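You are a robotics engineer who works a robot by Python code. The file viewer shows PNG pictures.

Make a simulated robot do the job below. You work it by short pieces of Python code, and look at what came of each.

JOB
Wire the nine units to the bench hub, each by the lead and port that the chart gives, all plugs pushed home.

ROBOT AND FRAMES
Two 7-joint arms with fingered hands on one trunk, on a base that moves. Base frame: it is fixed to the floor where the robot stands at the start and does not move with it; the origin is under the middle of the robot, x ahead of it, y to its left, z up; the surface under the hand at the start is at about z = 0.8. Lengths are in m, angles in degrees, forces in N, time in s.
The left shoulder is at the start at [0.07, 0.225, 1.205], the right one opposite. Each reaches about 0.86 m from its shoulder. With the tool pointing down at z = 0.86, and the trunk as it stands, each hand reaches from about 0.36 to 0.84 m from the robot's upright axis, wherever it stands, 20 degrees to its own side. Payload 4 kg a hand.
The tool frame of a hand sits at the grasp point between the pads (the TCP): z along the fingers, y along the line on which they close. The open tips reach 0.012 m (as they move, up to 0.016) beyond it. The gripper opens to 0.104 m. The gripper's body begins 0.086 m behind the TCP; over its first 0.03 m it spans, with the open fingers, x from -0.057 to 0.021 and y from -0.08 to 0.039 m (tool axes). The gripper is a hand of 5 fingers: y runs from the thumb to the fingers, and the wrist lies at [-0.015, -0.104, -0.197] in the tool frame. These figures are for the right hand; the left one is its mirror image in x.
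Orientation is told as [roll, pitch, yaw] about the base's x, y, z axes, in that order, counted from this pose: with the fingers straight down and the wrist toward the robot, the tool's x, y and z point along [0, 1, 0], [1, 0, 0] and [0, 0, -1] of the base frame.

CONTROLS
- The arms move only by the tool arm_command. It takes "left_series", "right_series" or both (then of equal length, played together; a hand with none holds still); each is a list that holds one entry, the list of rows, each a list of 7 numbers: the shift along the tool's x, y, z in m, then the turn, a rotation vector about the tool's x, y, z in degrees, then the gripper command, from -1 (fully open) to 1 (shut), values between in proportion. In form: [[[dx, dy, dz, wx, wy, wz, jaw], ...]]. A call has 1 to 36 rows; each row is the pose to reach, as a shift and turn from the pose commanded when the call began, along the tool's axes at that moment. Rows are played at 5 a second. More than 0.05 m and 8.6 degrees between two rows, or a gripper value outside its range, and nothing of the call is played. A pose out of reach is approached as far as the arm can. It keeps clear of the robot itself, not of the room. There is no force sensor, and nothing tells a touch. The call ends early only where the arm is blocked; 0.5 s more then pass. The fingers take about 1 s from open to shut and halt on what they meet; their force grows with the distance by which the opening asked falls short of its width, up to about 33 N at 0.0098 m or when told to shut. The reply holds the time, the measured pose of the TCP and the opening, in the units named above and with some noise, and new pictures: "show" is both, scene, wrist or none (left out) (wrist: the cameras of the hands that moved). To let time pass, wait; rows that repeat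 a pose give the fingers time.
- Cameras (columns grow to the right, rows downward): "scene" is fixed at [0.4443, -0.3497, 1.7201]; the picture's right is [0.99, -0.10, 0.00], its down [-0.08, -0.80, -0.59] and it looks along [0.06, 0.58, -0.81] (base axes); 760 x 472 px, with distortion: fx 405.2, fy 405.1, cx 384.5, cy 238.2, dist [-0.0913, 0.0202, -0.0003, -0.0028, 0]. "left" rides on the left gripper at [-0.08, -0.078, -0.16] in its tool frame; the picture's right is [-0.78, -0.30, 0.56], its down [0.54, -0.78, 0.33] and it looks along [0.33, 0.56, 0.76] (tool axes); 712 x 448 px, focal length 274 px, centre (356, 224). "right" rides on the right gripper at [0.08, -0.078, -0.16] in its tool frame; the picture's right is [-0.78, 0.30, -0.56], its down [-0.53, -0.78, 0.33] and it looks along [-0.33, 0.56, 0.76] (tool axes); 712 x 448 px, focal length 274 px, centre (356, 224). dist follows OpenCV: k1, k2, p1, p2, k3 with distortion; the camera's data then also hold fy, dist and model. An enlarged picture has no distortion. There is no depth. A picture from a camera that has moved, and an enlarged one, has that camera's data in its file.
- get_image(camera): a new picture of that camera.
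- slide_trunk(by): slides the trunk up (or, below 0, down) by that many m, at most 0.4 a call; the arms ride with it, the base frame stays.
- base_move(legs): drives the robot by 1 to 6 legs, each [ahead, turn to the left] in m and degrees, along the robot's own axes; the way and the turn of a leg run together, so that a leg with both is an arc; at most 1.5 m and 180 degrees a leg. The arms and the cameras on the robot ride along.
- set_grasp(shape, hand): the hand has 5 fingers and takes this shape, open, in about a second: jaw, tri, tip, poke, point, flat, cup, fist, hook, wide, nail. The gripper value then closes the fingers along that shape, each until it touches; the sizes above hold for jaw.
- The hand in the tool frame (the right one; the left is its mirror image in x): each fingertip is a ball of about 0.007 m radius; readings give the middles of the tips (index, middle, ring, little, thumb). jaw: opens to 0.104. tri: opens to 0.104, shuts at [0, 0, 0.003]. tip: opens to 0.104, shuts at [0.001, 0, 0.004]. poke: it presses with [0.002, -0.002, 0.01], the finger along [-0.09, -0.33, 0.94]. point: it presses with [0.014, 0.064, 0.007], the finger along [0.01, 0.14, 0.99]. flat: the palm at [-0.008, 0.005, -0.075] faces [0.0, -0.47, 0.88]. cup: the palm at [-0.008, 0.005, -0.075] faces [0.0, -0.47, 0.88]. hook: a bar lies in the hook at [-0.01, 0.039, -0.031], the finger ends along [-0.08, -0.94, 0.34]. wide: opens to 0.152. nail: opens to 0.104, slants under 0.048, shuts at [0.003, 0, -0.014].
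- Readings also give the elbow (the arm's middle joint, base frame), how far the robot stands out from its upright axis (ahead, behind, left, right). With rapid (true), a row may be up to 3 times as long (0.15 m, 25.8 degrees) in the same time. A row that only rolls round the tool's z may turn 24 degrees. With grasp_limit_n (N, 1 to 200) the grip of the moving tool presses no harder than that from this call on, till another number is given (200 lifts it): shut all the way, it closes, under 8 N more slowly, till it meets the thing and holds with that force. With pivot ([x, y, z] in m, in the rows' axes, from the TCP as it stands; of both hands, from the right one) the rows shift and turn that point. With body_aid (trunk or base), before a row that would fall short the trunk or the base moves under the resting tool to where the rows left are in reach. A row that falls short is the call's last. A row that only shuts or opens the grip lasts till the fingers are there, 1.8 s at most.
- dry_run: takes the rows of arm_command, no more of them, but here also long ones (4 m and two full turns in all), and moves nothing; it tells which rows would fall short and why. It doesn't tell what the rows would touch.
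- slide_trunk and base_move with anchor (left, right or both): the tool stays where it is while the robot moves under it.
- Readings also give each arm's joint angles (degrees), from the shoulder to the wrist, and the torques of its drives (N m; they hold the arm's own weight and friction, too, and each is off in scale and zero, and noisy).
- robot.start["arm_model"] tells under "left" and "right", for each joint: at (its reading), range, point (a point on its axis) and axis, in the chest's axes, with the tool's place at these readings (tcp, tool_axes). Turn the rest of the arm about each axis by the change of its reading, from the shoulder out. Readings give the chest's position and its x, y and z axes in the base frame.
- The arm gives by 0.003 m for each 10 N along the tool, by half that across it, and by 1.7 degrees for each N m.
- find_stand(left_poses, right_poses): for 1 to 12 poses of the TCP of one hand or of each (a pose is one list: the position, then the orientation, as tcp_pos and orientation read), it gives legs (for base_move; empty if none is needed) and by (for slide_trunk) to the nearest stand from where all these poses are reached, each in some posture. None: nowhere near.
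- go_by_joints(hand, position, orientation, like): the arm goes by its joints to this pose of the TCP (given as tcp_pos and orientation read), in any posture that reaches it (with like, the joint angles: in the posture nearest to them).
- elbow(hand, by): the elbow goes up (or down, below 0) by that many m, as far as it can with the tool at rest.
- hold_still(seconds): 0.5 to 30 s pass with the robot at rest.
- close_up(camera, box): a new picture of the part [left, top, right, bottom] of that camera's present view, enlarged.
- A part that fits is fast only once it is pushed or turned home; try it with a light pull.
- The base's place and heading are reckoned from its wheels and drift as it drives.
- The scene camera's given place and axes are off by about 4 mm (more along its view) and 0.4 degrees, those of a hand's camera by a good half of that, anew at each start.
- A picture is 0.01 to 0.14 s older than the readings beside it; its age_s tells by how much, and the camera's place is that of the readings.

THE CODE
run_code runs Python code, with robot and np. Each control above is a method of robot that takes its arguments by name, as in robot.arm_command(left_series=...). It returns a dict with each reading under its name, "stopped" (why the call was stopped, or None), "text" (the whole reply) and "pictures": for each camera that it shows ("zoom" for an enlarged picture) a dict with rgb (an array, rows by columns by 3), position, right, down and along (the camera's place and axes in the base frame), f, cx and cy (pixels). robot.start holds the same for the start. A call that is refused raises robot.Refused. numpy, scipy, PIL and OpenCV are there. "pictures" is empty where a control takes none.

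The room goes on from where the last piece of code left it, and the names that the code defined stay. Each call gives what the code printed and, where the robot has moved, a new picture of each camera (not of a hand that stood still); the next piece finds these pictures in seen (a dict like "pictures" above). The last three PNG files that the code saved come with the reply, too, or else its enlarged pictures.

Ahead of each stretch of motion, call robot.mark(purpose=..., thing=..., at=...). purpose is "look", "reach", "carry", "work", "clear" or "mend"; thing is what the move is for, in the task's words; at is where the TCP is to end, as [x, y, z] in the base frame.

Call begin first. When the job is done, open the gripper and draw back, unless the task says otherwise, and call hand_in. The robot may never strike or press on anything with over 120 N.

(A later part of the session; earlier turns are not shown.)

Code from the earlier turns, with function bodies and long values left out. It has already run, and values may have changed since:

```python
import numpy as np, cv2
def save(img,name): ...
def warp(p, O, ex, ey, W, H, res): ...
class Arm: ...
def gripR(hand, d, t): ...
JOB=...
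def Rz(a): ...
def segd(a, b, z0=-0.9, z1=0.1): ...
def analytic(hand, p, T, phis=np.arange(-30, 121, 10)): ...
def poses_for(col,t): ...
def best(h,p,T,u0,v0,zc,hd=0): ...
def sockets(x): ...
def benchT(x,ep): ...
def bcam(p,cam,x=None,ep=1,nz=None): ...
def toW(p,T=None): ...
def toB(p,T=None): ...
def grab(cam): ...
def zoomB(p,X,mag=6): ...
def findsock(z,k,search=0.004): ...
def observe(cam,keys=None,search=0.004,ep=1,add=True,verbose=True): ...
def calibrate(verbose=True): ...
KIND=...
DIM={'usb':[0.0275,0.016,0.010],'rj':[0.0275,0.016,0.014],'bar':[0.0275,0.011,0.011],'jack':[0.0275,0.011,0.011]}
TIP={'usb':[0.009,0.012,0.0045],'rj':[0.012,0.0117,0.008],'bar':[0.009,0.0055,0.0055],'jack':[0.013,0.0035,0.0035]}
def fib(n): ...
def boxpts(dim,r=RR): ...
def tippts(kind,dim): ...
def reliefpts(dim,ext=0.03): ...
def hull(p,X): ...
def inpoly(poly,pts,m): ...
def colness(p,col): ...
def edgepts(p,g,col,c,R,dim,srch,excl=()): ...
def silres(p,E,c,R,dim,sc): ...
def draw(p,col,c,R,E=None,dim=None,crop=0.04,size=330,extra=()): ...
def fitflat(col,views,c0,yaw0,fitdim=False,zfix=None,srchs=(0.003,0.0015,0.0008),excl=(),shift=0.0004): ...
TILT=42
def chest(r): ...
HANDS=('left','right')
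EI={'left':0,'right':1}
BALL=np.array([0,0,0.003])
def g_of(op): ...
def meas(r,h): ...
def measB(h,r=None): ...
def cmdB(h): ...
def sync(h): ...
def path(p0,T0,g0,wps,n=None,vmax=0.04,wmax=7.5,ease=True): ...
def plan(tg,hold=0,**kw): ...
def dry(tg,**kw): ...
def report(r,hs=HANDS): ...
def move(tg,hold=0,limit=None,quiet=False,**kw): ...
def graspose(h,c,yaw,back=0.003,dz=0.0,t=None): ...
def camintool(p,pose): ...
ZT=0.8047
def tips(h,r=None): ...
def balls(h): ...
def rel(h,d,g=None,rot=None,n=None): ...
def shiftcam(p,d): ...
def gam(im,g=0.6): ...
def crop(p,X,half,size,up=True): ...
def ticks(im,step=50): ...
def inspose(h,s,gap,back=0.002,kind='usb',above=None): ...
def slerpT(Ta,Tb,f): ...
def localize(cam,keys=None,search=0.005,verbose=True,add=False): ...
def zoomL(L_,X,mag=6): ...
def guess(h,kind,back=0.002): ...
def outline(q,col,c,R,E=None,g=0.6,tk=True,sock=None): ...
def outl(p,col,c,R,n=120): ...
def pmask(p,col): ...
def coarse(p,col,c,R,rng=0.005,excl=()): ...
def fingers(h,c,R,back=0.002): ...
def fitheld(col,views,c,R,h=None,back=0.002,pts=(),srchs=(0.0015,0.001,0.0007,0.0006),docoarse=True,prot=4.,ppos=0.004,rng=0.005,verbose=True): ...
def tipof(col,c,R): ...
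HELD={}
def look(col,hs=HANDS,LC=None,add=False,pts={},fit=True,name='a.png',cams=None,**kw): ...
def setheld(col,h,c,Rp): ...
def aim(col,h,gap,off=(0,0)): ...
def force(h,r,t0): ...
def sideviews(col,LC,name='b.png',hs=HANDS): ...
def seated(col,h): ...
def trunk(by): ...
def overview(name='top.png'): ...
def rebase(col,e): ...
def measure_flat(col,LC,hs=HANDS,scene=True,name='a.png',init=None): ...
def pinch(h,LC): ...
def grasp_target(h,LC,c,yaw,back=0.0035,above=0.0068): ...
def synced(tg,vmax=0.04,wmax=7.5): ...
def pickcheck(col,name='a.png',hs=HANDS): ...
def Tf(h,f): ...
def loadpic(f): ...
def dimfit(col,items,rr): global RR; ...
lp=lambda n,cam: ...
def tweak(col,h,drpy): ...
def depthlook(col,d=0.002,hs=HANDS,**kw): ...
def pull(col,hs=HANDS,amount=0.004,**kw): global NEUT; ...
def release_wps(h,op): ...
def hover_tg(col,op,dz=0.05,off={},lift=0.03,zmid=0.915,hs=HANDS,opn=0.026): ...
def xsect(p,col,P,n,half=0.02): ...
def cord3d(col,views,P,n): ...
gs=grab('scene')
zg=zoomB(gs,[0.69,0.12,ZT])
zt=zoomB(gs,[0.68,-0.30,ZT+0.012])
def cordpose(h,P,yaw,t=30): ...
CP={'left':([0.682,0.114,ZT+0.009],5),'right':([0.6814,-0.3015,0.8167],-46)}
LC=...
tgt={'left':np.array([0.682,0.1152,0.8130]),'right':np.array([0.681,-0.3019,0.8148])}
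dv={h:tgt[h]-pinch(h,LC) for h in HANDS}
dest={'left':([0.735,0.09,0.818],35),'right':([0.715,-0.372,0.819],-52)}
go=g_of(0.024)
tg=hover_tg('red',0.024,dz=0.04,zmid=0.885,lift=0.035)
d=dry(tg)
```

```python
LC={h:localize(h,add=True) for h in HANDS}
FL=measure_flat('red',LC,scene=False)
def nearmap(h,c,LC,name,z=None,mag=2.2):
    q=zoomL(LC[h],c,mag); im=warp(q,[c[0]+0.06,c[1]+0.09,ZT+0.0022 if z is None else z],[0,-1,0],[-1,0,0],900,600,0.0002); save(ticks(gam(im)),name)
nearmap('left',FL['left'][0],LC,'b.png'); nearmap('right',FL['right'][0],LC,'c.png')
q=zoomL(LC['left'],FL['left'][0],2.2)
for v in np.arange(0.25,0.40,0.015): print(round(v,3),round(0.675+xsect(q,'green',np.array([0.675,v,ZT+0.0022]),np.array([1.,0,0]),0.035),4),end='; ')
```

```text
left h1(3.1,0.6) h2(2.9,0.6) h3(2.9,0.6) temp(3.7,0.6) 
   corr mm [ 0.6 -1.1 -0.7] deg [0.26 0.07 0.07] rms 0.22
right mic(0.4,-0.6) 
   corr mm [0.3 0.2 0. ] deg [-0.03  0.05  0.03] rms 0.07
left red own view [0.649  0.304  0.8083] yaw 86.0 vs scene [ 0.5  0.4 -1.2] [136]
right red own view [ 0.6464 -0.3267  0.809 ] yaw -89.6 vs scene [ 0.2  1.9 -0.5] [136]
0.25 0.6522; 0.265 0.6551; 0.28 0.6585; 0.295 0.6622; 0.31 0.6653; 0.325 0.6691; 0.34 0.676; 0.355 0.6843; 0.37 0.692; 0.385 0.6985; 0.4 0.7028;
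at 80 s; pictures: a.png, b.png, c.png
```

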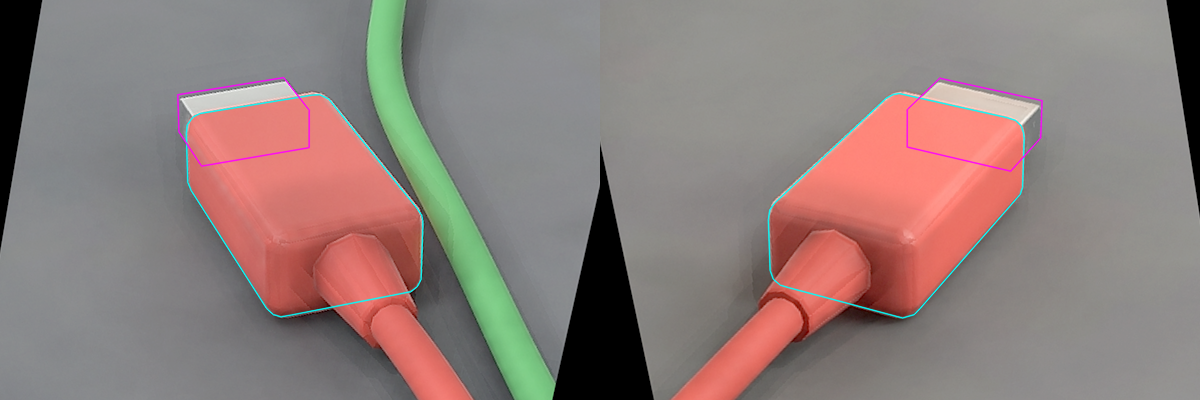

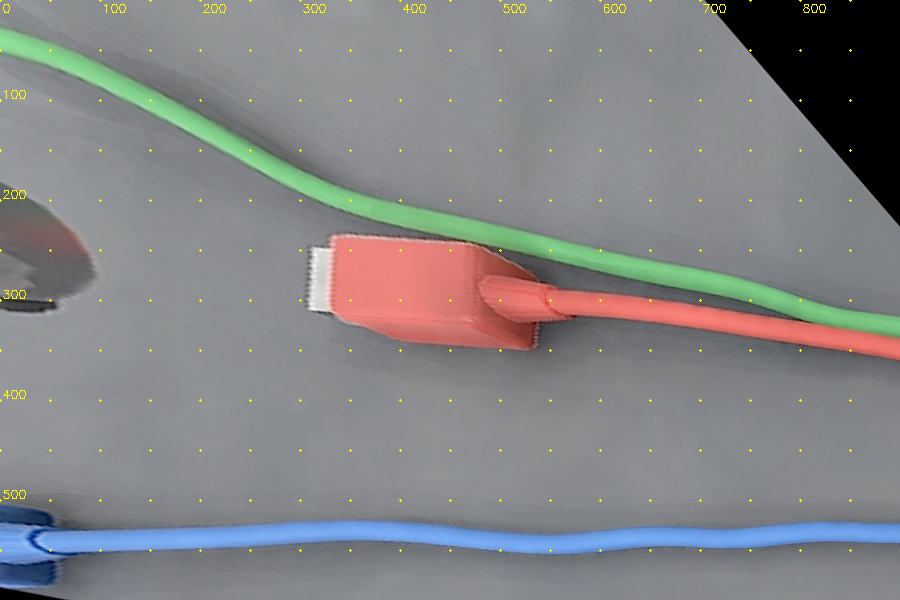

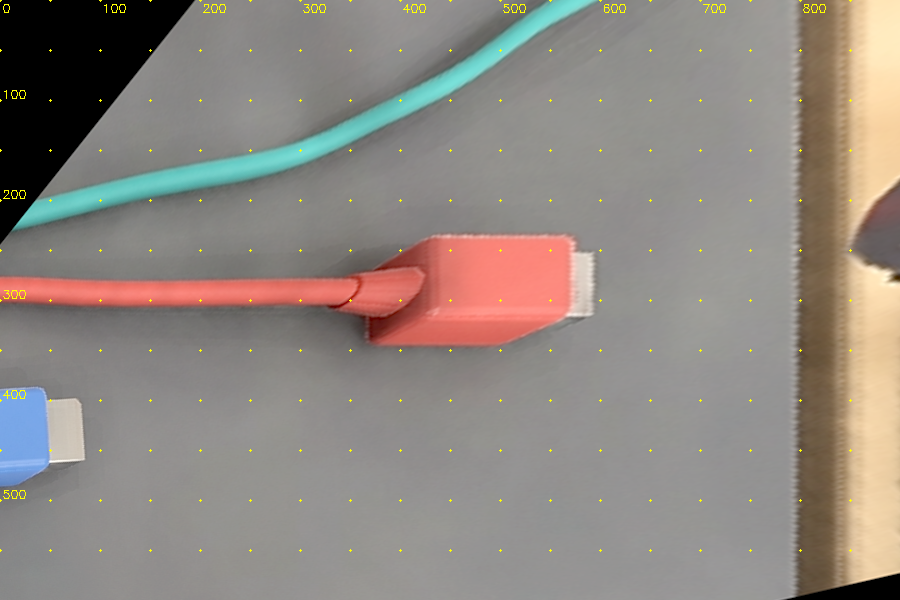

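```python
DIM_now=DIM['usb']
pR,TR=grasp_target('right',LC,*FL['right'],above=0.0078)
cL,yL=FL['left']; pL,TL=grasp_target('left',LC,cL,88,above=0.0078)
g1,g2=g_of(0.024),g_of(0.022)
tg={'left':[(pL+[0.001,0,0.014],TL,g1),(pL+[0.0005,0,0.0048],TL,g1,2),(pL+[-0.0135,0,0.0045],TL,g1,4),(pL+[-0.0145,0,0],TL,g1,2)],
    'right':[(pR+[0,0,0.022],TR,g1),(pR+[0,0,0.014],TR,g1),(pR+[0,0,0.005],TR,g1),(pR,TR,g1)]}
r=move(synced(tg,0.015),vmax=0.015,hold=1)
LC={h:localize(h) for h in HANDS}
ims=[gam(crop(zoomL(LC[h],pinch(h,LC),4.5),pinch(h,LC),0.04,(700,450))['rgb']) for h in HANDS]; save(np.hstack(ims),'b.png')
print([pinch(h,LC) for h in HANDS])
```

```text
left at [0.6337 0.2985 0.8165] err mm [ 0.5 -0.1 -0.1] deg [0.18 0.1  0.16] open 0.0242 idx [0.0001 0.0193 0.004 ] thb [ 0.0011 -0.02    0.0026] q [  26   25  -60  109  -20 -107   34]
right at [ 0.6464 -0.3205  0.8161] err mm [0.3 0.6 1.3] deg [ 0.18  0.11 -0.04] open 0.024 idx [0.0008 0.0192 0.0027] thb [-0.0002 -0.0203  0.0029] q [ 40  63 -74 110   4 -78  49]
t 81.8 chest z 1.2045 stopped None
left h1(1.2,-2.1) h2(1.0,-2.1) h3(0.7,-2.1) temp(1.7,-2.2) 
   corr mm [-1.3 -0.5  0.3] deg [ 0.14 -0.13 -0.07] rms 0.26
right mic(0.4,0.6) 
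   corr mm [-0.3  0.1  0.1] deg [-0.03 -0.05 -0.02] rms 0.06
[array([0.6329, 0.3019, 0.8127]), array([ 0.6448, -0.3235,  0.8123])]
at 82 s; pictures: scene, right, left, b.png
```

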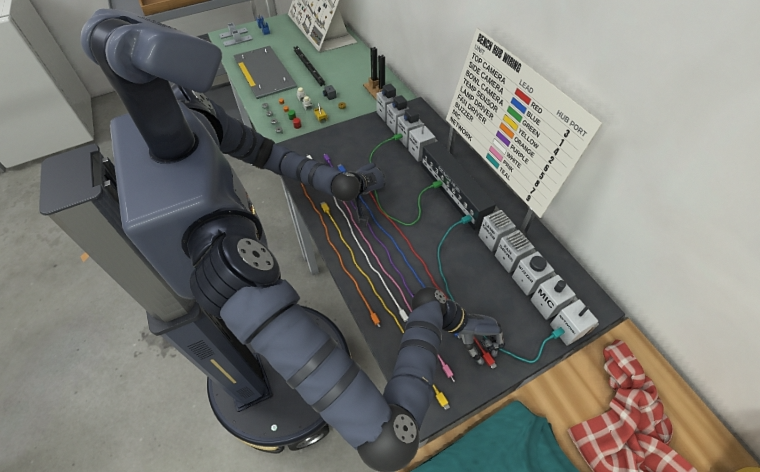

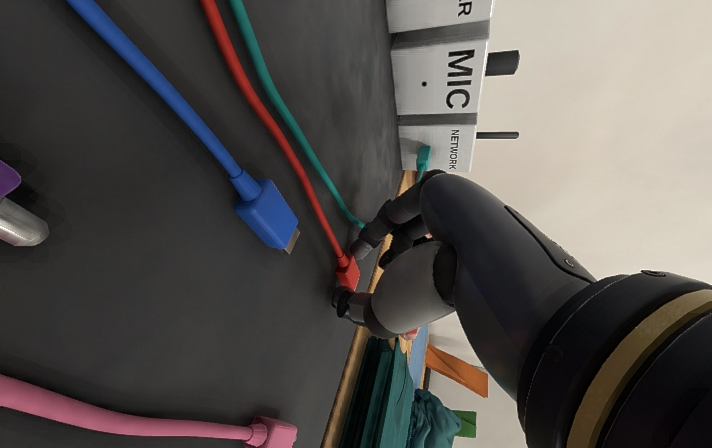

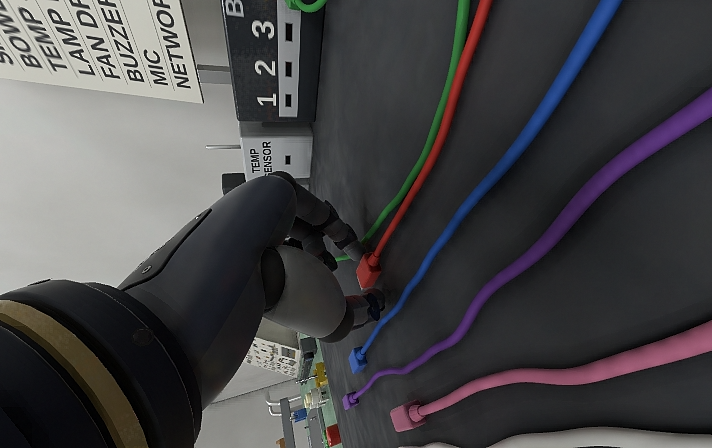

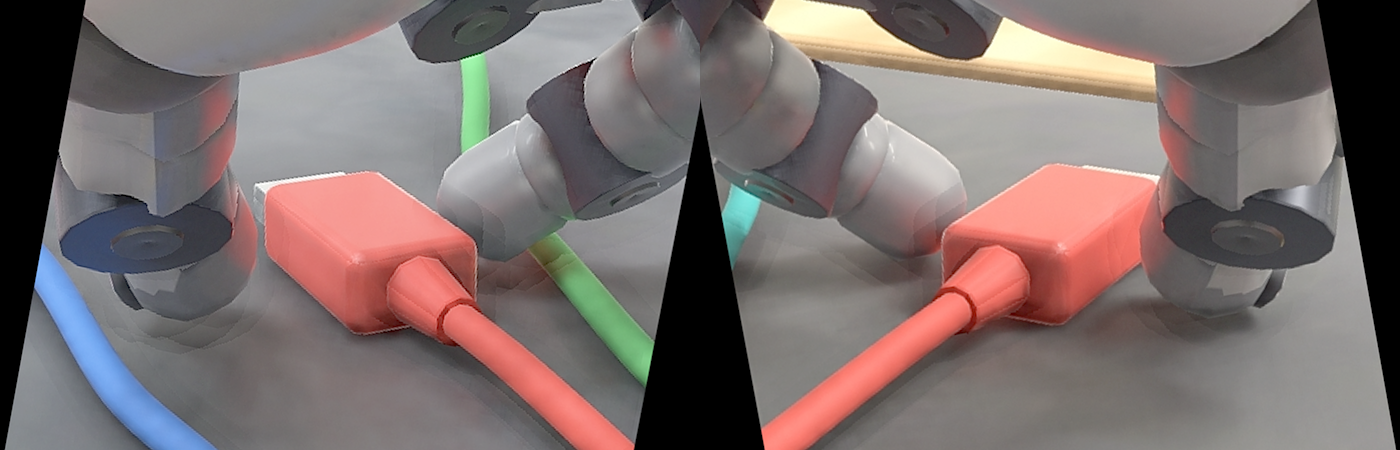

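```python
init={'left':(np.array([0.638,0.304,ZT+0.0048]),89),'right':(FL['right'][0]*[1,1,0]+[0,0,ZT+0.0048],-89.6)}
FL=measure_flat('red',LC,scene=False,init=init)
tg={}
for h in HANDS:
    p,T=grasp_target(h,LC,*FL[h],above=0.0075); d=p-cmdB(h)[0]; print(h,(d*1e3).round(1)); d[2]=np.clip(d[2],-0.0009,0.0003); d[1]=np.clip(d[1],-0.001,0.001)
    tg[h]=[(cmdB(h)[0]+d,T,g_of(0.0205),1),(cmdB(h)[0]+d,T,1.,1)]
r=move(tg,ease=False,hold=2,limit=22)
pickcheck('red','b.png')
```

```text
left red own view [0.6361 0.304  0.8086] yaw 86.1 vs scene [-1.9 -0.  -0.9] [132]
right red own view [ 0.6458 -0.3268  0.8092] yaw -89.7 vs scene [-0.5 -0.1 -0.3] [102]
left [ 2.8 -1.4 -1.4]
right [ 1.   0.2 -0.3]
left at [0.6349 0.2988 0.8157] err mm [-1.1  1.2 -0. ] deg [0.19 0.09 0.11] open 0.016 idx [-0.0008  0.0127  0.0034] thb [ 0.0002 -0.0134  0.0015] q [  26   26  -61  109  -19 -105   34]
right at [ 0.6468 -0.3199  0.8144] err mm [-0.3  1.  -0. ] deg [0.18 0.11 0.01] open 0.0192 idx [0.0015 0.0123 0.0026] thb [ 0.0001 -0.0141  0.0016] q [ 40  62 -74 109   4 -78  49]
t 83.1 chest z 1.2049 stopped None
at 83 s; pictures: scene, right, left, a.png, b.png
```

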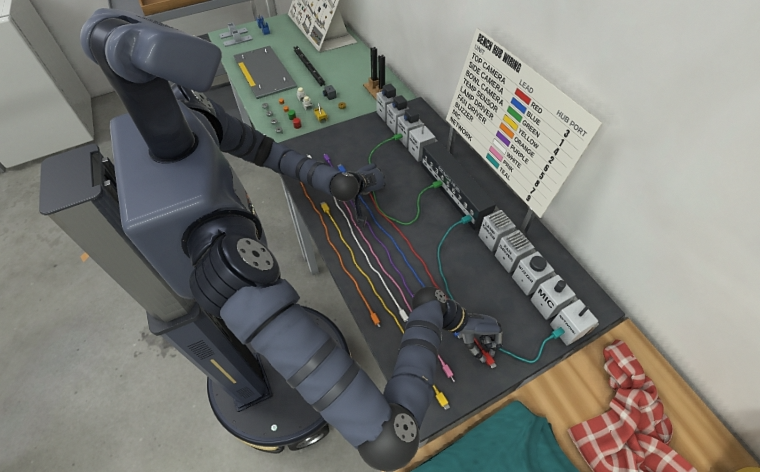

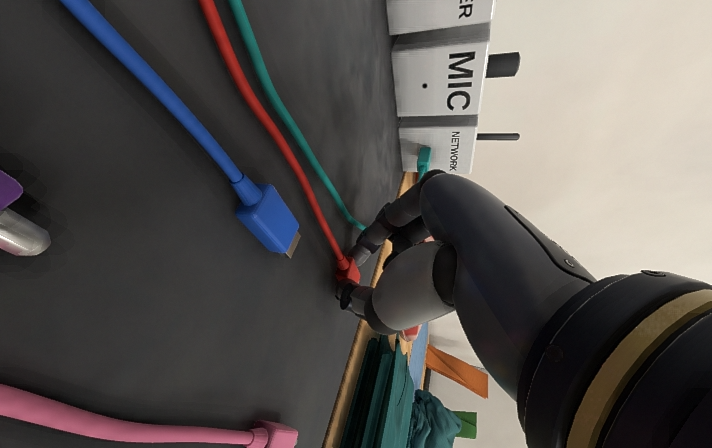

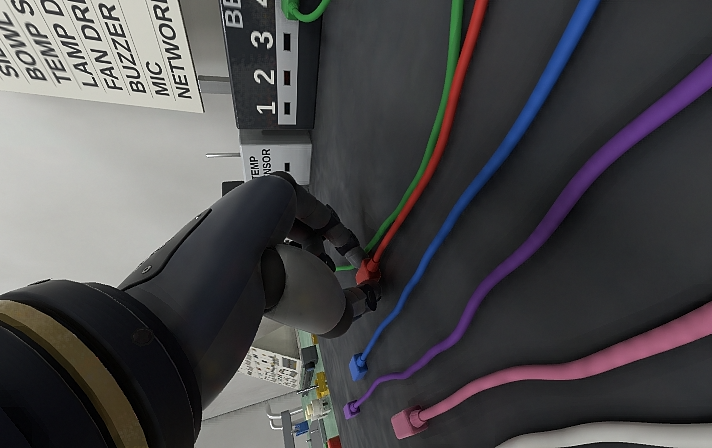

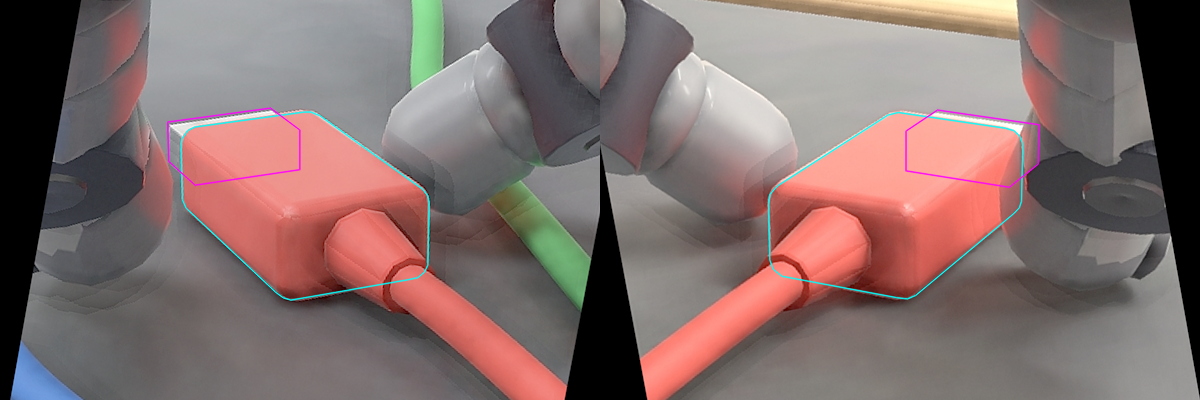

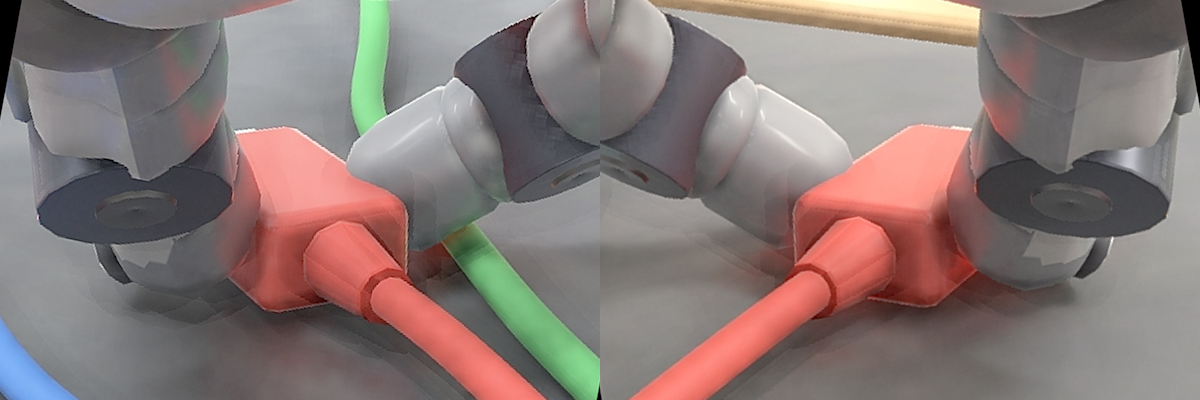

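```python
def mk(tgd): return {h:[(np.array(w[0],float),*w[1:]) for w in v] for h,v in tgd.items()}
def nominal_held(col,back=0.0035):
    for h in HANDS: HELD[col,h]=(lambda c,R,p,T:((c-p)@T,T.T@R))(*guess(h,KIND[col],back),*cmdB(h))
Ts={h:(cmdB(h)[1],gripR(h,[1,0,0],TILT)) for h in HANDS}
fin={h:inspose(h,JOB['red'][EI[h]],0.012,back=0.0025) for h in HANDS}
for h in HANDS: fin[h]=(fin[h][0]+[0,0,0.0015],fin[h][1])
pl,pr=cmdB('left')[0],cmdB('right')[0]
tg=mk({'left':[(pl+[-0.002,-0.003,0.018],Tf('left',0),None,1.5),([0.65,0.36,0.905],Tf('left',0.1),None),([0.725,0.59,0.91],Tf('left',0.2),None),([0.745,0.635,0.862],Tf('left',0.3),None),([0.765,0.612,0.852],Tf('left',0.65),None),(*fin['left'],None)],
    'right':[(pr+[0,0.003,0.018],Tf('right',0),None,1.5),([0.655,-0.245,0.905],Tf('right',0.1),None),([0.725,-0.01,0.91],Tf('right',0.2),None),([0.745,0.045,0.865],Tf('right',0.3),None),([0.76,0.165,0.872],Tf('right',0.65),None),(*fin['right'],None)]})
tg=synced(tg,0.036,7)
d=dry({h:v+[(v[-1][0]+[0.035,0,-0.003],v[-1][1],None,2)] for h,v in tg.items()},vmax=0.036,wmax=7)
```

```text
29 rows; every row is in reach
left fingertips at the last pose, as now bent (base frame): [[0.566, 0.849, 0.832], [0.532, 0.852, 0.879], [0.537, 0.858, 0.897], [0.541, 0.859, 0.908], [0.556, 0.873, 0.834]]
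right fingertips at the last pose, as now bent (base frame): [[0.694, 0.524, 0.833], [0.669, 0.498, 0.882], [0.676, 0.498, 0.9], [0.681, 0.499, 0.911], [0.703, 0.5, 0.834]]
at 83 s; pictures: scene
```

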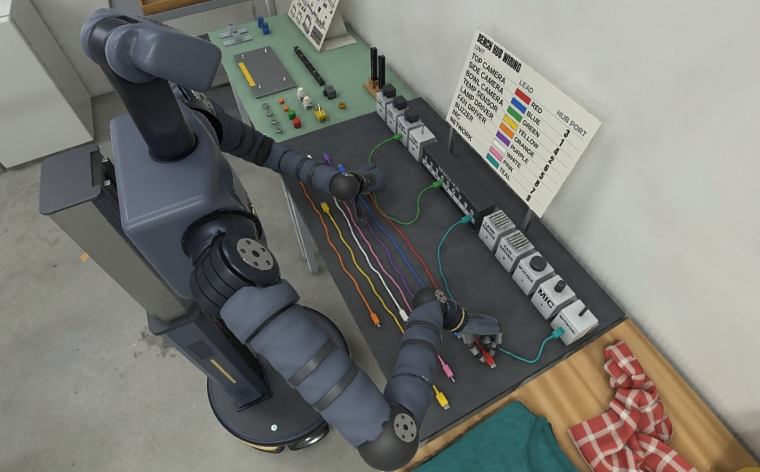

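```python
for h in HANDS:
    w=tg[h][-1]; tg[h]=[x[:3]+((1.5,) if i==0 else ()) for i,x in enumerate(tg[h][:-1])]+[(w[0]+([-0.012,0.004,0.004] if h=='left' else [-0.012,-0.004,0.018]),slerpT(tg[h][-2][1],w[1],0.8),None),(w[0],w[1],None,1.5)]
tg=synced(tg,0.036,7)
robot.mark(purpose='carry',thing='red lead to TOP CAMERA and hub port 3',at=list(toW(fin['right'][0])))
r=move(tg,vmax=0.036,wmax=7,hold=2)
nominal_held('red',0.005); LC=look('red',add=True)
```

```text
left at [0.7964 0.5891 0.8425] err mm [ 0.4 -0.3  0.4] deg [-0.22  0.    0.16] open 0.0124 idx [-0.0025  0.011   0.0021] thb [ 0.0033 -0.0132  0.0021] q [  45   54  -44   43  123  -63 -142]
right at [0.7955 0.217  0.8413] err mm [-0.5  0.8 -0.7] deg [-0.02 -0.3   0.16] open 0.0157 idx [0.0019 0.0115 0.0034] thb [ 0.0004 -0.0149  0.0019] q [ 69   8 -97  70  40 -25 -16]
t 88.6 chest z 1.2047 stopped None
left h1(1.7,-0.0) h2(1.8,-0.1) h3(2.0,-0.1) temp(1.1,0.1) 
   corr mm [ 0.2 -0.  -0.2] deg [ 0.09 -0.04 -0.05] rms 0.25
right h2(-1.7,1.2) h5(-1.4,1.1) h6(-1.5,1.1) top(-2.2,1.2) side(-2.0,1.2) temp(-1.6,1.2) 
   corr mm [-0.3 -1.2  1. ] deg [ 0.05 -0.07  0.04] rms 0.32
   edges [69, 39] inl 107 med 0.47
left top tip-socket mm [-9.2 -2.5  0.6] roll,pitch,yaw [ 9.5  0.2 -7.1] | vs nominal [ 3.5  0.4 -0.8]
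   edges [60, 79] inl 141 med 0.37
right h3 tip-socket mm [-10.2  -1.5   0.6] roll,pitch,yaw [-1.  -3.  -2.2] | vs nominal [ 2.3 -0.6 -2.2]
at 89 s; pictures: scene, right, left, a.png
```

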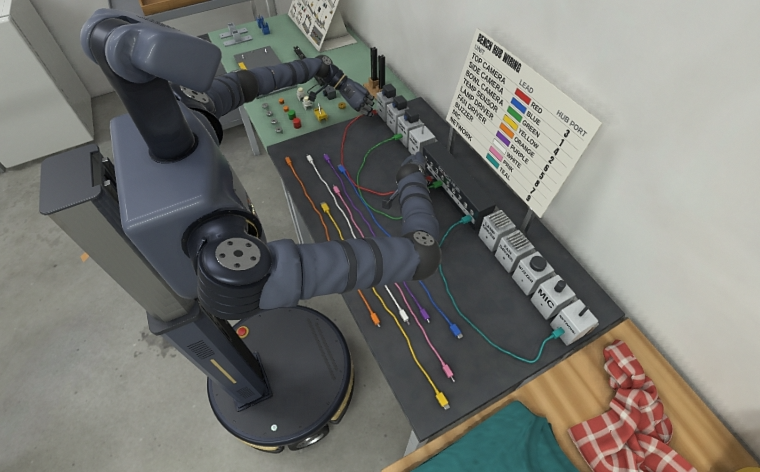

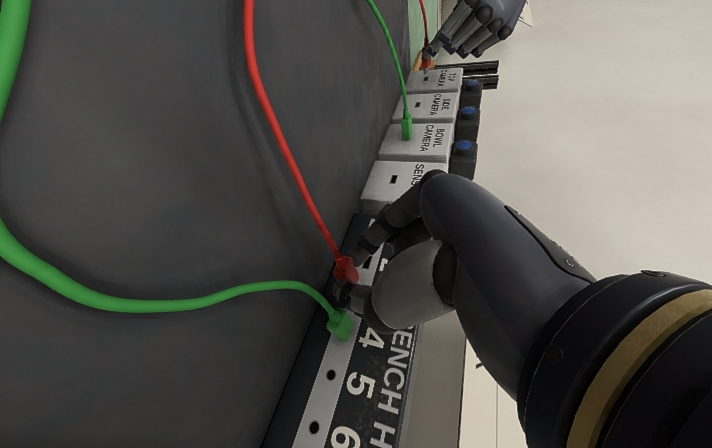

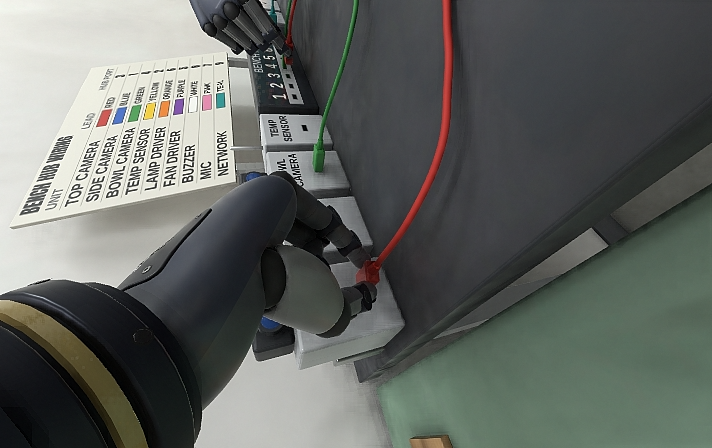

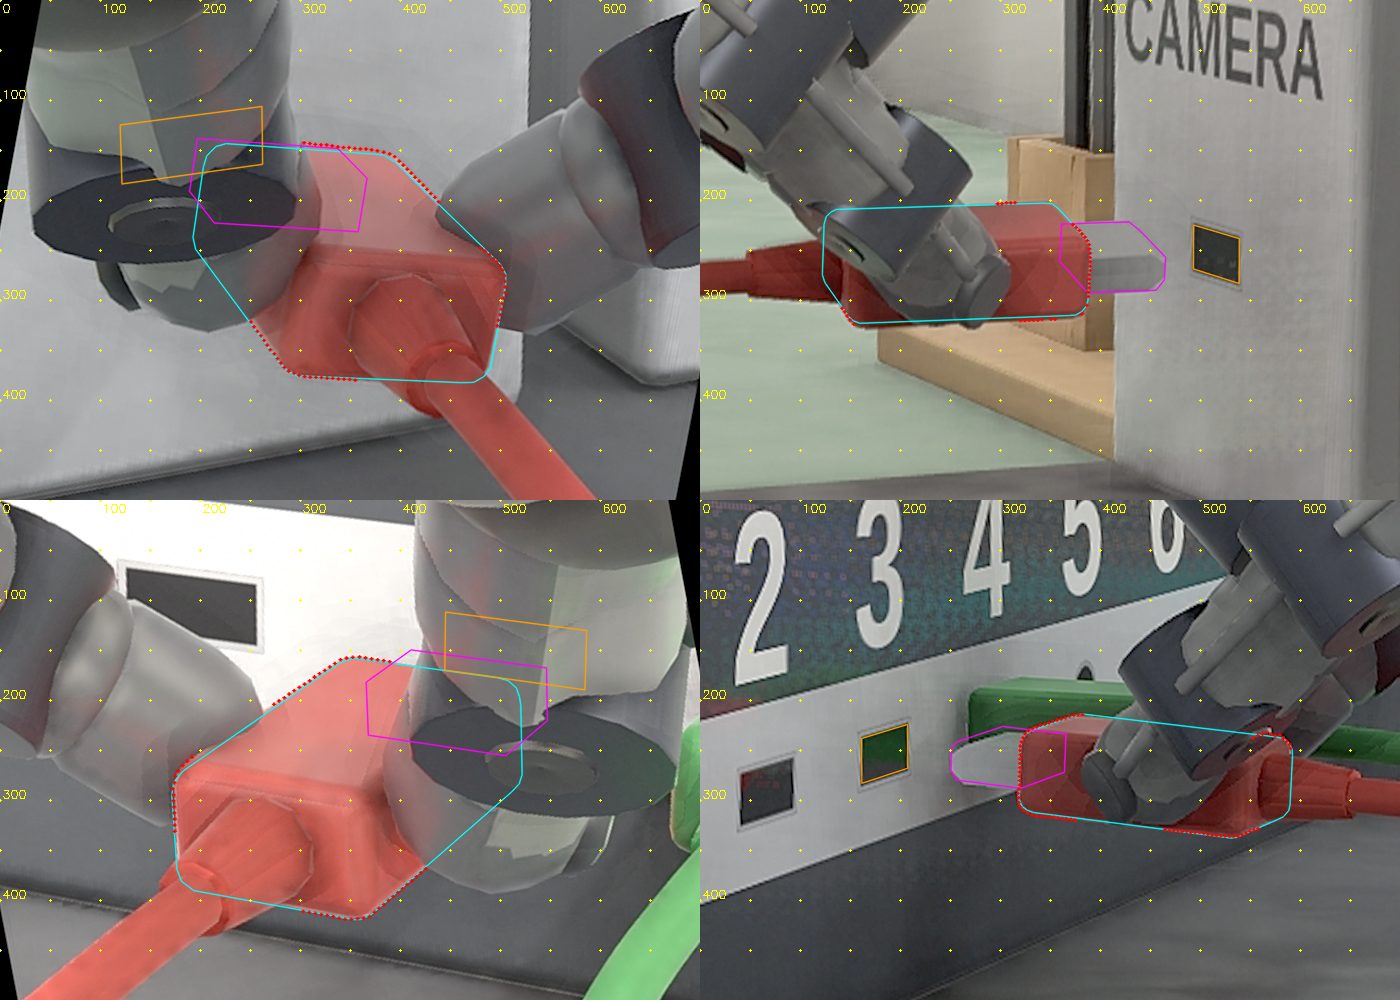

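```python
robot.mark(purpose='work',thing='red plugs into TOP CAMERA and hub port 3',at=list(toW(aim('red','right',-0.009)[0])))
tg={h:[(*aim('red',h,0.003),None)] for h in HANDS}
d=dry({h:v+[(v[-1][0]+[0.024,0,-0.003],v[-1][1],None,2)] for h,v in tg.items()},vmax=0.005,wmax=3)
if 'every row is in reach' in d['text']:
    r=move(tg,vmax=0.005,wmax=3.5,hold=2)
    LC=look('red',add=True)
```

```text
12 rows; every row is in reach
left fingertips at the last pose, as now bent (base frame): [[0.561, 0.847, 0.833], [0.522, 0.851, 0.883], [0.528, 0.859, 0.898], [0.531, 0.864, 0.91], [0.552, 0.87, 0.833]]
right fingertips at the last pose, as now bent (base frame): [[0.69, 0.522, 0.834], [0.666, 0.496, 0.887], [0.675, 0.497, 0.903], [0.682, 0.498, 0.915], [0.7, 0.498, 0.834]]
left at [0.8013 0.5892 0.8408] err mm [-0.8  0.2 -0.7] deg [ 0.16 -0.31 -0.09] open 0.0124 idx [-0.0025  0.011   0.0021] thb [ 0.0033 -0.0132  0.0021] q [  44   52  -40   40  128  -63 -140]
right at [0.804  0.2163 0.8418] err mm [ 0.5 -0.1 -1.2] deg [-0.15 -0.28  0.2 ] open 0.0157 idx [0.0019 0.0115 0.0034] thb [ 0.0004 -0.0149  0.0019] q [  74    7 -104   66   58  -19  -25]
t 90.0 chest z 1.2047 stopped None
left h1(-1.9,-1.0) h2(-2.1,-1.1) side(-0.6,-0.6) temp(-1.5,-0.9) 
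   corr mm [-0.3  0.1  0.2] deg [-0.07 -0.07 -0.06] rms 0.14
right h5(-0.1,0.1) h6(0.1,0.1) top(-4.0,0.3) side(-2.6,0.1) temp(-1.4,0.1) 
   corr mm [-0.  -0.2 -0.9] deg [ 0.1   0.02 -0.01] rms 0.34
   edges [68, 53] inl 124 med 0.29
left top tip-socket mm [-3.2  0.6  0.5] roll,pitch,yaw [ 3.1 -1.7 -0.6] | vs nominal [ 3.2  1.5 -1.1]
   edges [60, 77] inl 128 med 0.55
right h3 tip-socket mm [-3.1 -1.4  0.8] roll,pitch,yaw [-1.  -0.2  0.4] | vs nominal [ 2.2 -2.1 -1.6]
at 90 s; pictures: scene, right, left, a.png
```

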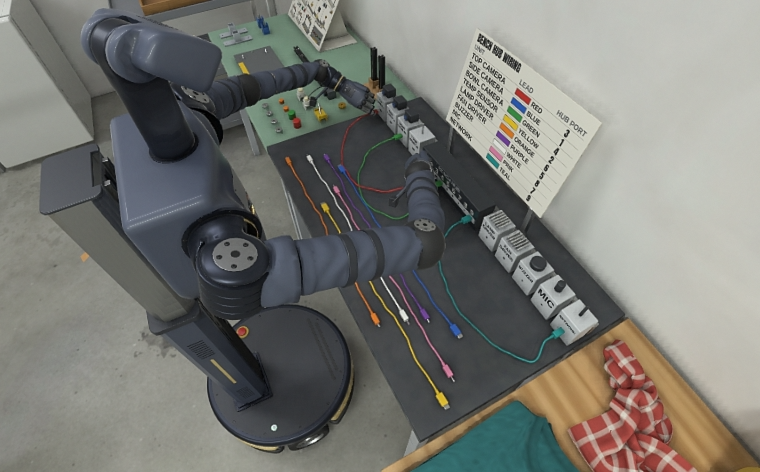

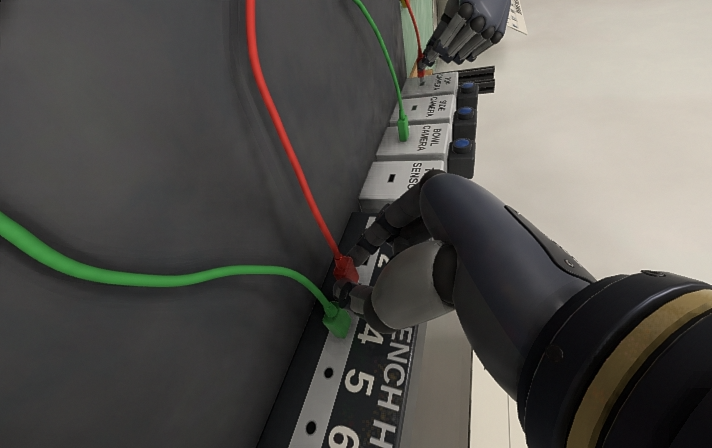

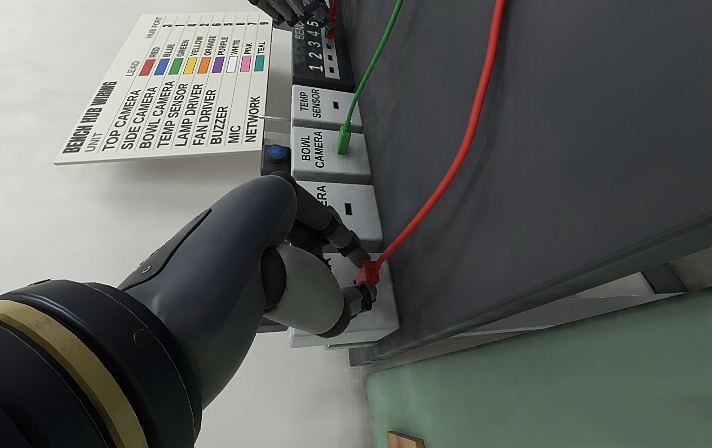

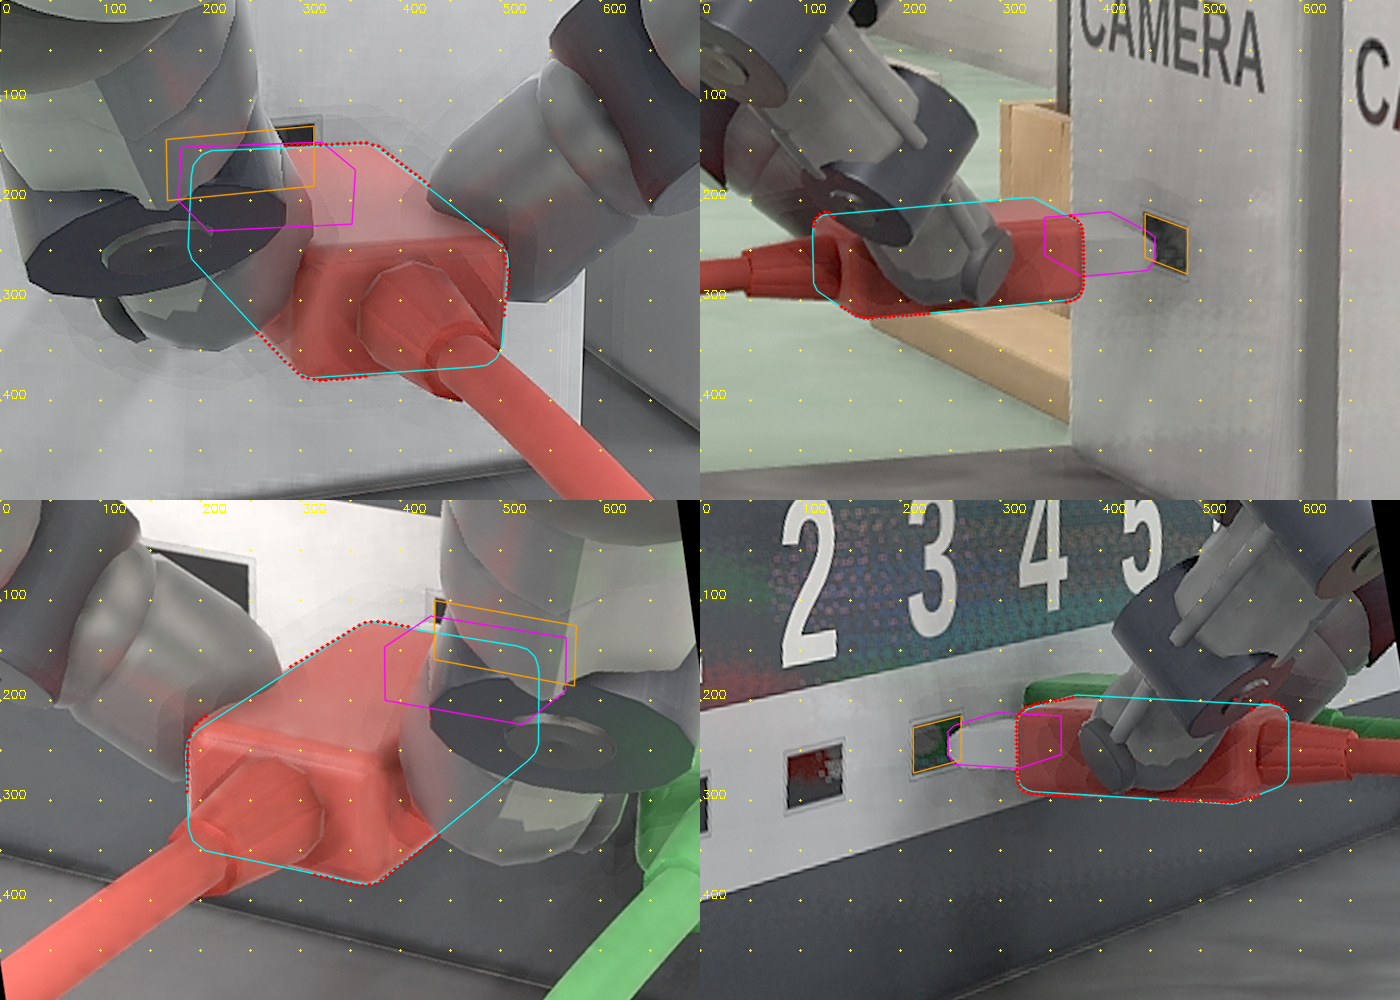

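```python
tweak('red','left',[0.7,0,0])
FREE={h:HELD['red',h] for h in HANDS}
SG={'left':1,'right':-1}
def aimF(col,h,gap,off=(0,0)):
    keep=HELD[col,h]; HELD[col,h]=FREE[h]; out=aim(col,h,gap,off); HELD[col,h]=keep; return out
r=move({h:[(*aimF('red',h,0.001),None,1.3),(*aimF('red',h,-0.0055,(SG[h]*0.0003,-0.0002)),None)] for h in HANDS},vmax=0.0025,hold=1)
LC=depthlook('red',0.0055)
```

```text
left at [0.809  0.5883 0.8428] err mm [-1.9 -0.5  1.1] deg [ 0.12 -0.   -0.19] open 0.0124 idx [-0.0025  0.011   0.0021] thb [ 0.0033 -0.0132  0.0021] q [  49   48  -40   29  128  -69 -140]
right at [0.8097 0.2186 0.8425] err mm [-2.4  0.9  0.3] deg [-0.07  0.15 -0.01] open 0.0148 idx [0.0018 0.0094 0.0024] thb [ 0.0003 -0.014   0.0024] q [  75    6 -105   63   63  -17  -28]
t 91.6 chest z 1.2043 stopped None
left h1(2.2,-0.3) h2(2.3,-0.3) side(1.0,0.1) temp(1.7,-0.2) 
   corr mm [ 0.1 -0.4 -0.2] deg [ 0.09 -0.03 -0.08] rms 0.12
right h5(-0.2,-0.8) h6(-0.3,-0.8) side(-0.1,-0.5) temp(-0.1,-0.6) 
   corr mm [ 0.5 -0.   0.1] deg [-0.    0.02 -0.07] rms 0.07
   edges [68, 80] inl 143 med 0.73
left top tip-socket mm [ 2.8 -0.9  0.6] roll,pitch,yaw [-0.4  1.1 -0.9] | vs nominal [ 0.5  0.7 -0.1]
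   edges [60, 75] inl 135 med 0.36
right h3 tip-socket mm [2.4 0.3 0.4] roll,pitch,yaw [-1.2 -0.8  0.7] | vs nominal [-1.  -1.8 -1.4]
at 92 s; pictures: scene, right, left, a.png
```

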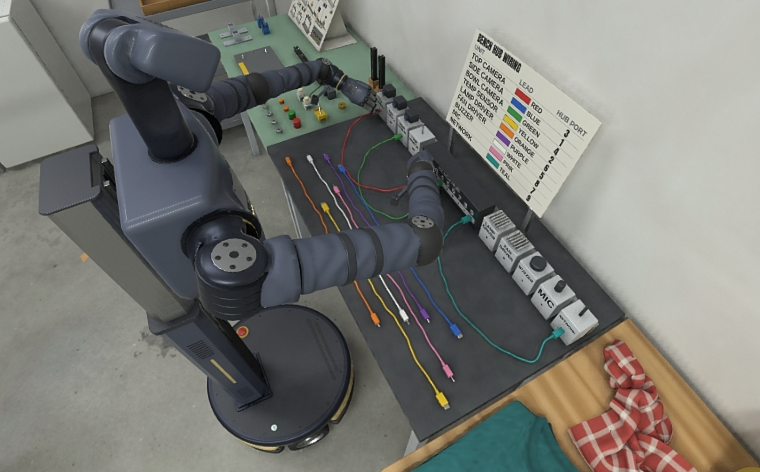

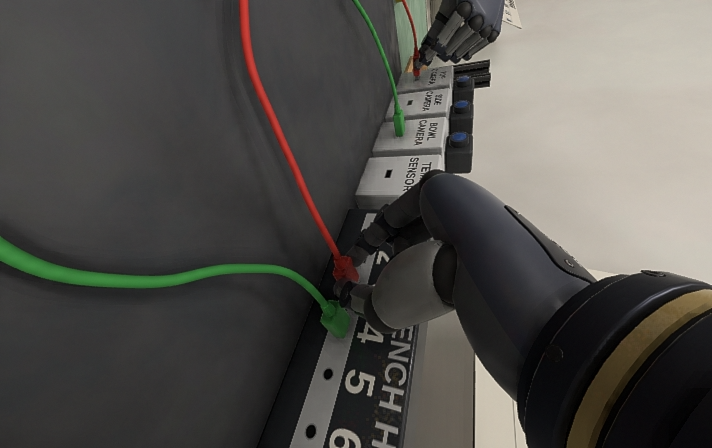

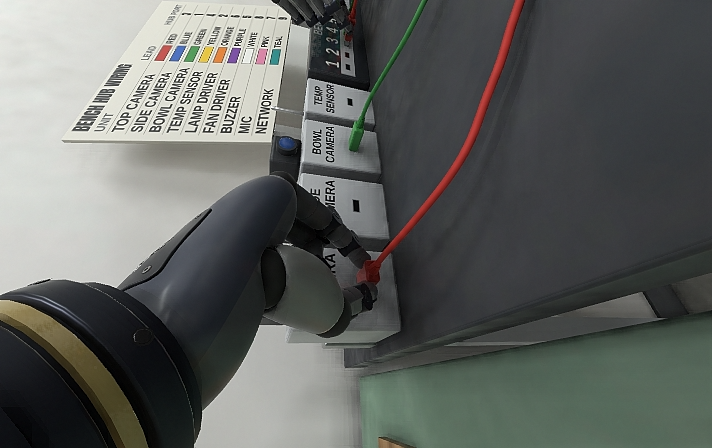

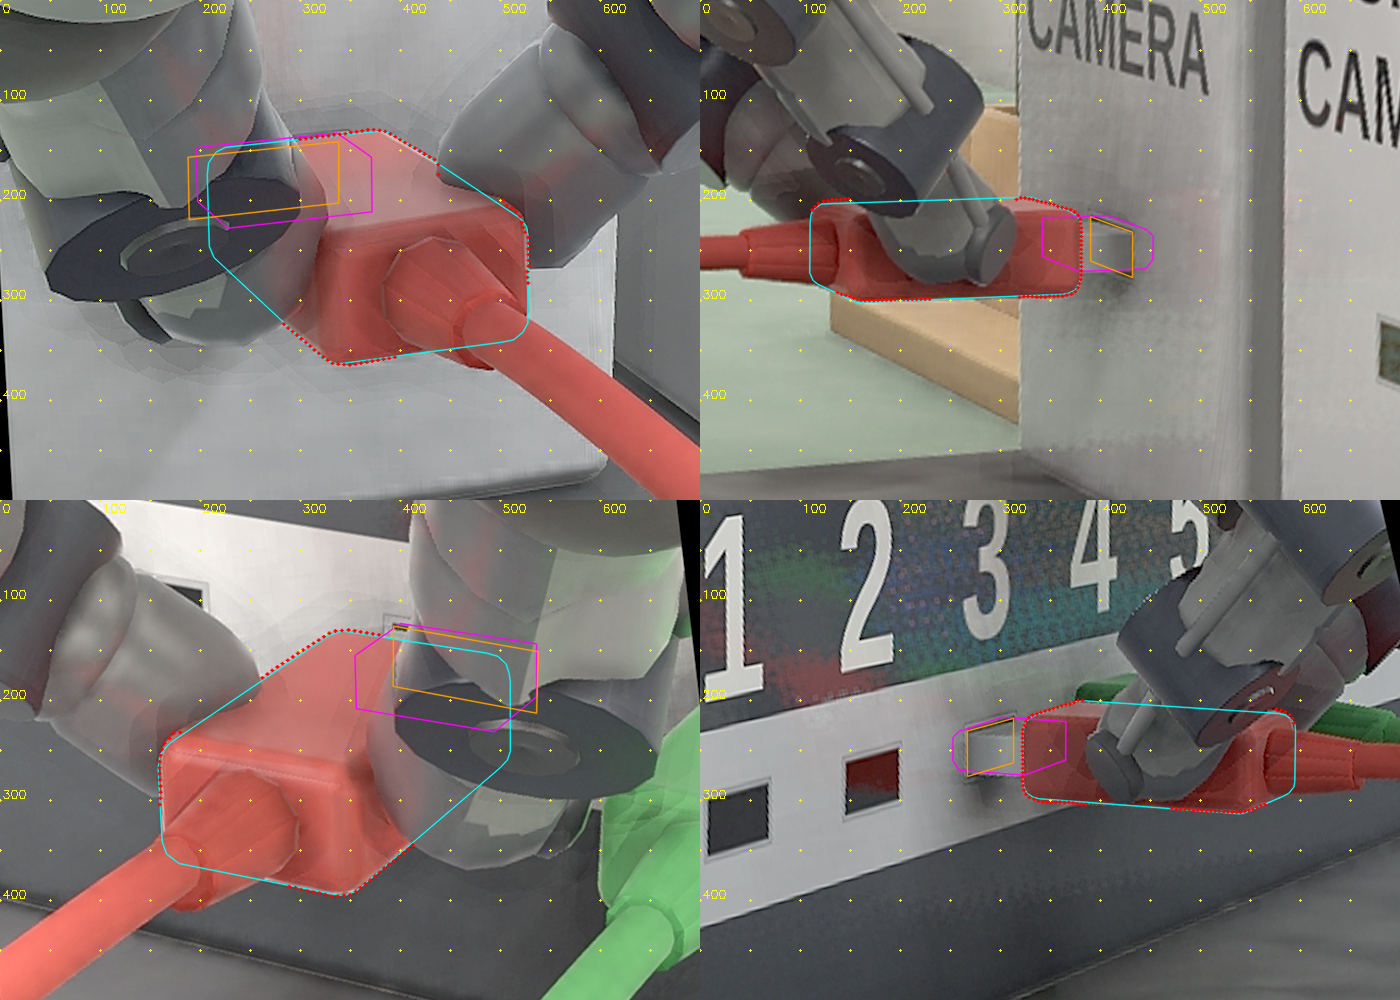

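```python
def push_tg(col,hs=HANDS,over=0.0105,lat={'left':0.0025,'right':-0.002},dz=-0.003):
    return {h:[(*aimF(col,h,-TIP[KIND[col]][0]-over,(lat[h],dz)),None)] for h in hs}
tg=push_tg('red'); d=dry(tg,vmax=0.0025)
if 'every row is in reach' in d['text']:
    r=move(tg,vmax=0.0025,hold=1); print('chest',toB(chest(r)[0]))
    LC=depthlook('red',0.001); sideviews('red',LC)
```

```text
6 rows; every row is in reach
left fingertips at the last pose, as now bent (base frame): [[0.56, 0.849, 0.834], [0.52, 0.856, 0.884], [0.526, 0.865, 0.899], [0.53, 0.871, 0.91], [0.551, 0.872, 0.832]]
right fingertips at the last pose, as now bent (base frame): [[0.69, 0.52, 0.833], [0.666, 0.495, 0.887], [0.675, 0.496, 0.903], [0.682, 0.496, 0.914], [0.699, 0.498, 0.833]]
left at [0.8172 0.5902 0.8411] err mm [-8.1 -0.7  2.2] deg [-0.23  0.34 -0.28] open 0.0124 idx [-0.0025  0.011   0.0021] thb [ 0.0013 -0.0132  0.002 ] q [  58   37    5    7   78  -79 -147]
right at [0.8168 0.218  0.8445] err mm [-9.6  2.   5.1] deg [0.23 0.16 0.29] open 0.0134 idx [0.0012 0.0101 0.0034] thb [ 0.0022 -0.0142  0.0027] q [  76    4 -109   59   76  -14  -36]
t 94.6 chest z 1.2042 stopped None
chest [0.1529 0.107  1.2082]
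left h1(0.2,0.6) h2(0.2,0.6) side(0.1,0.5) temp(0.2,0.6) 
   corr mm [ 0.3 -0.1  0.1] deg [-0.01  0.04  0.  ] rms 0.07
right h5(1.1,-1.0) h6(1.0,-1.0) side(2.0,-0.7) temp(1.4,-0.8) 
   corr mm [ 0.4  0.7 -0.7] deg [-0.07  0.02 -0.07] rms 0.1
   edges [67, 81] inl 145 med 0.51
left top tip-socket mm [9.5 0.4 0.5] roll,pitch,yaw [-1.2 -1.5 -0.1] | vs nominal [-7.1 -0.6  1.6]
   edges [57, 76] inl 120 med 0.71
right h3 tip-socket mm [ 9.3 -0.5  0.7] roll,pitch,yaw [ 0.3 -1.2 -1.4] | vs nominal [-8.3  0.   1.5]
at 95 s; pictures: scene, right, left, a.png, b.png
```

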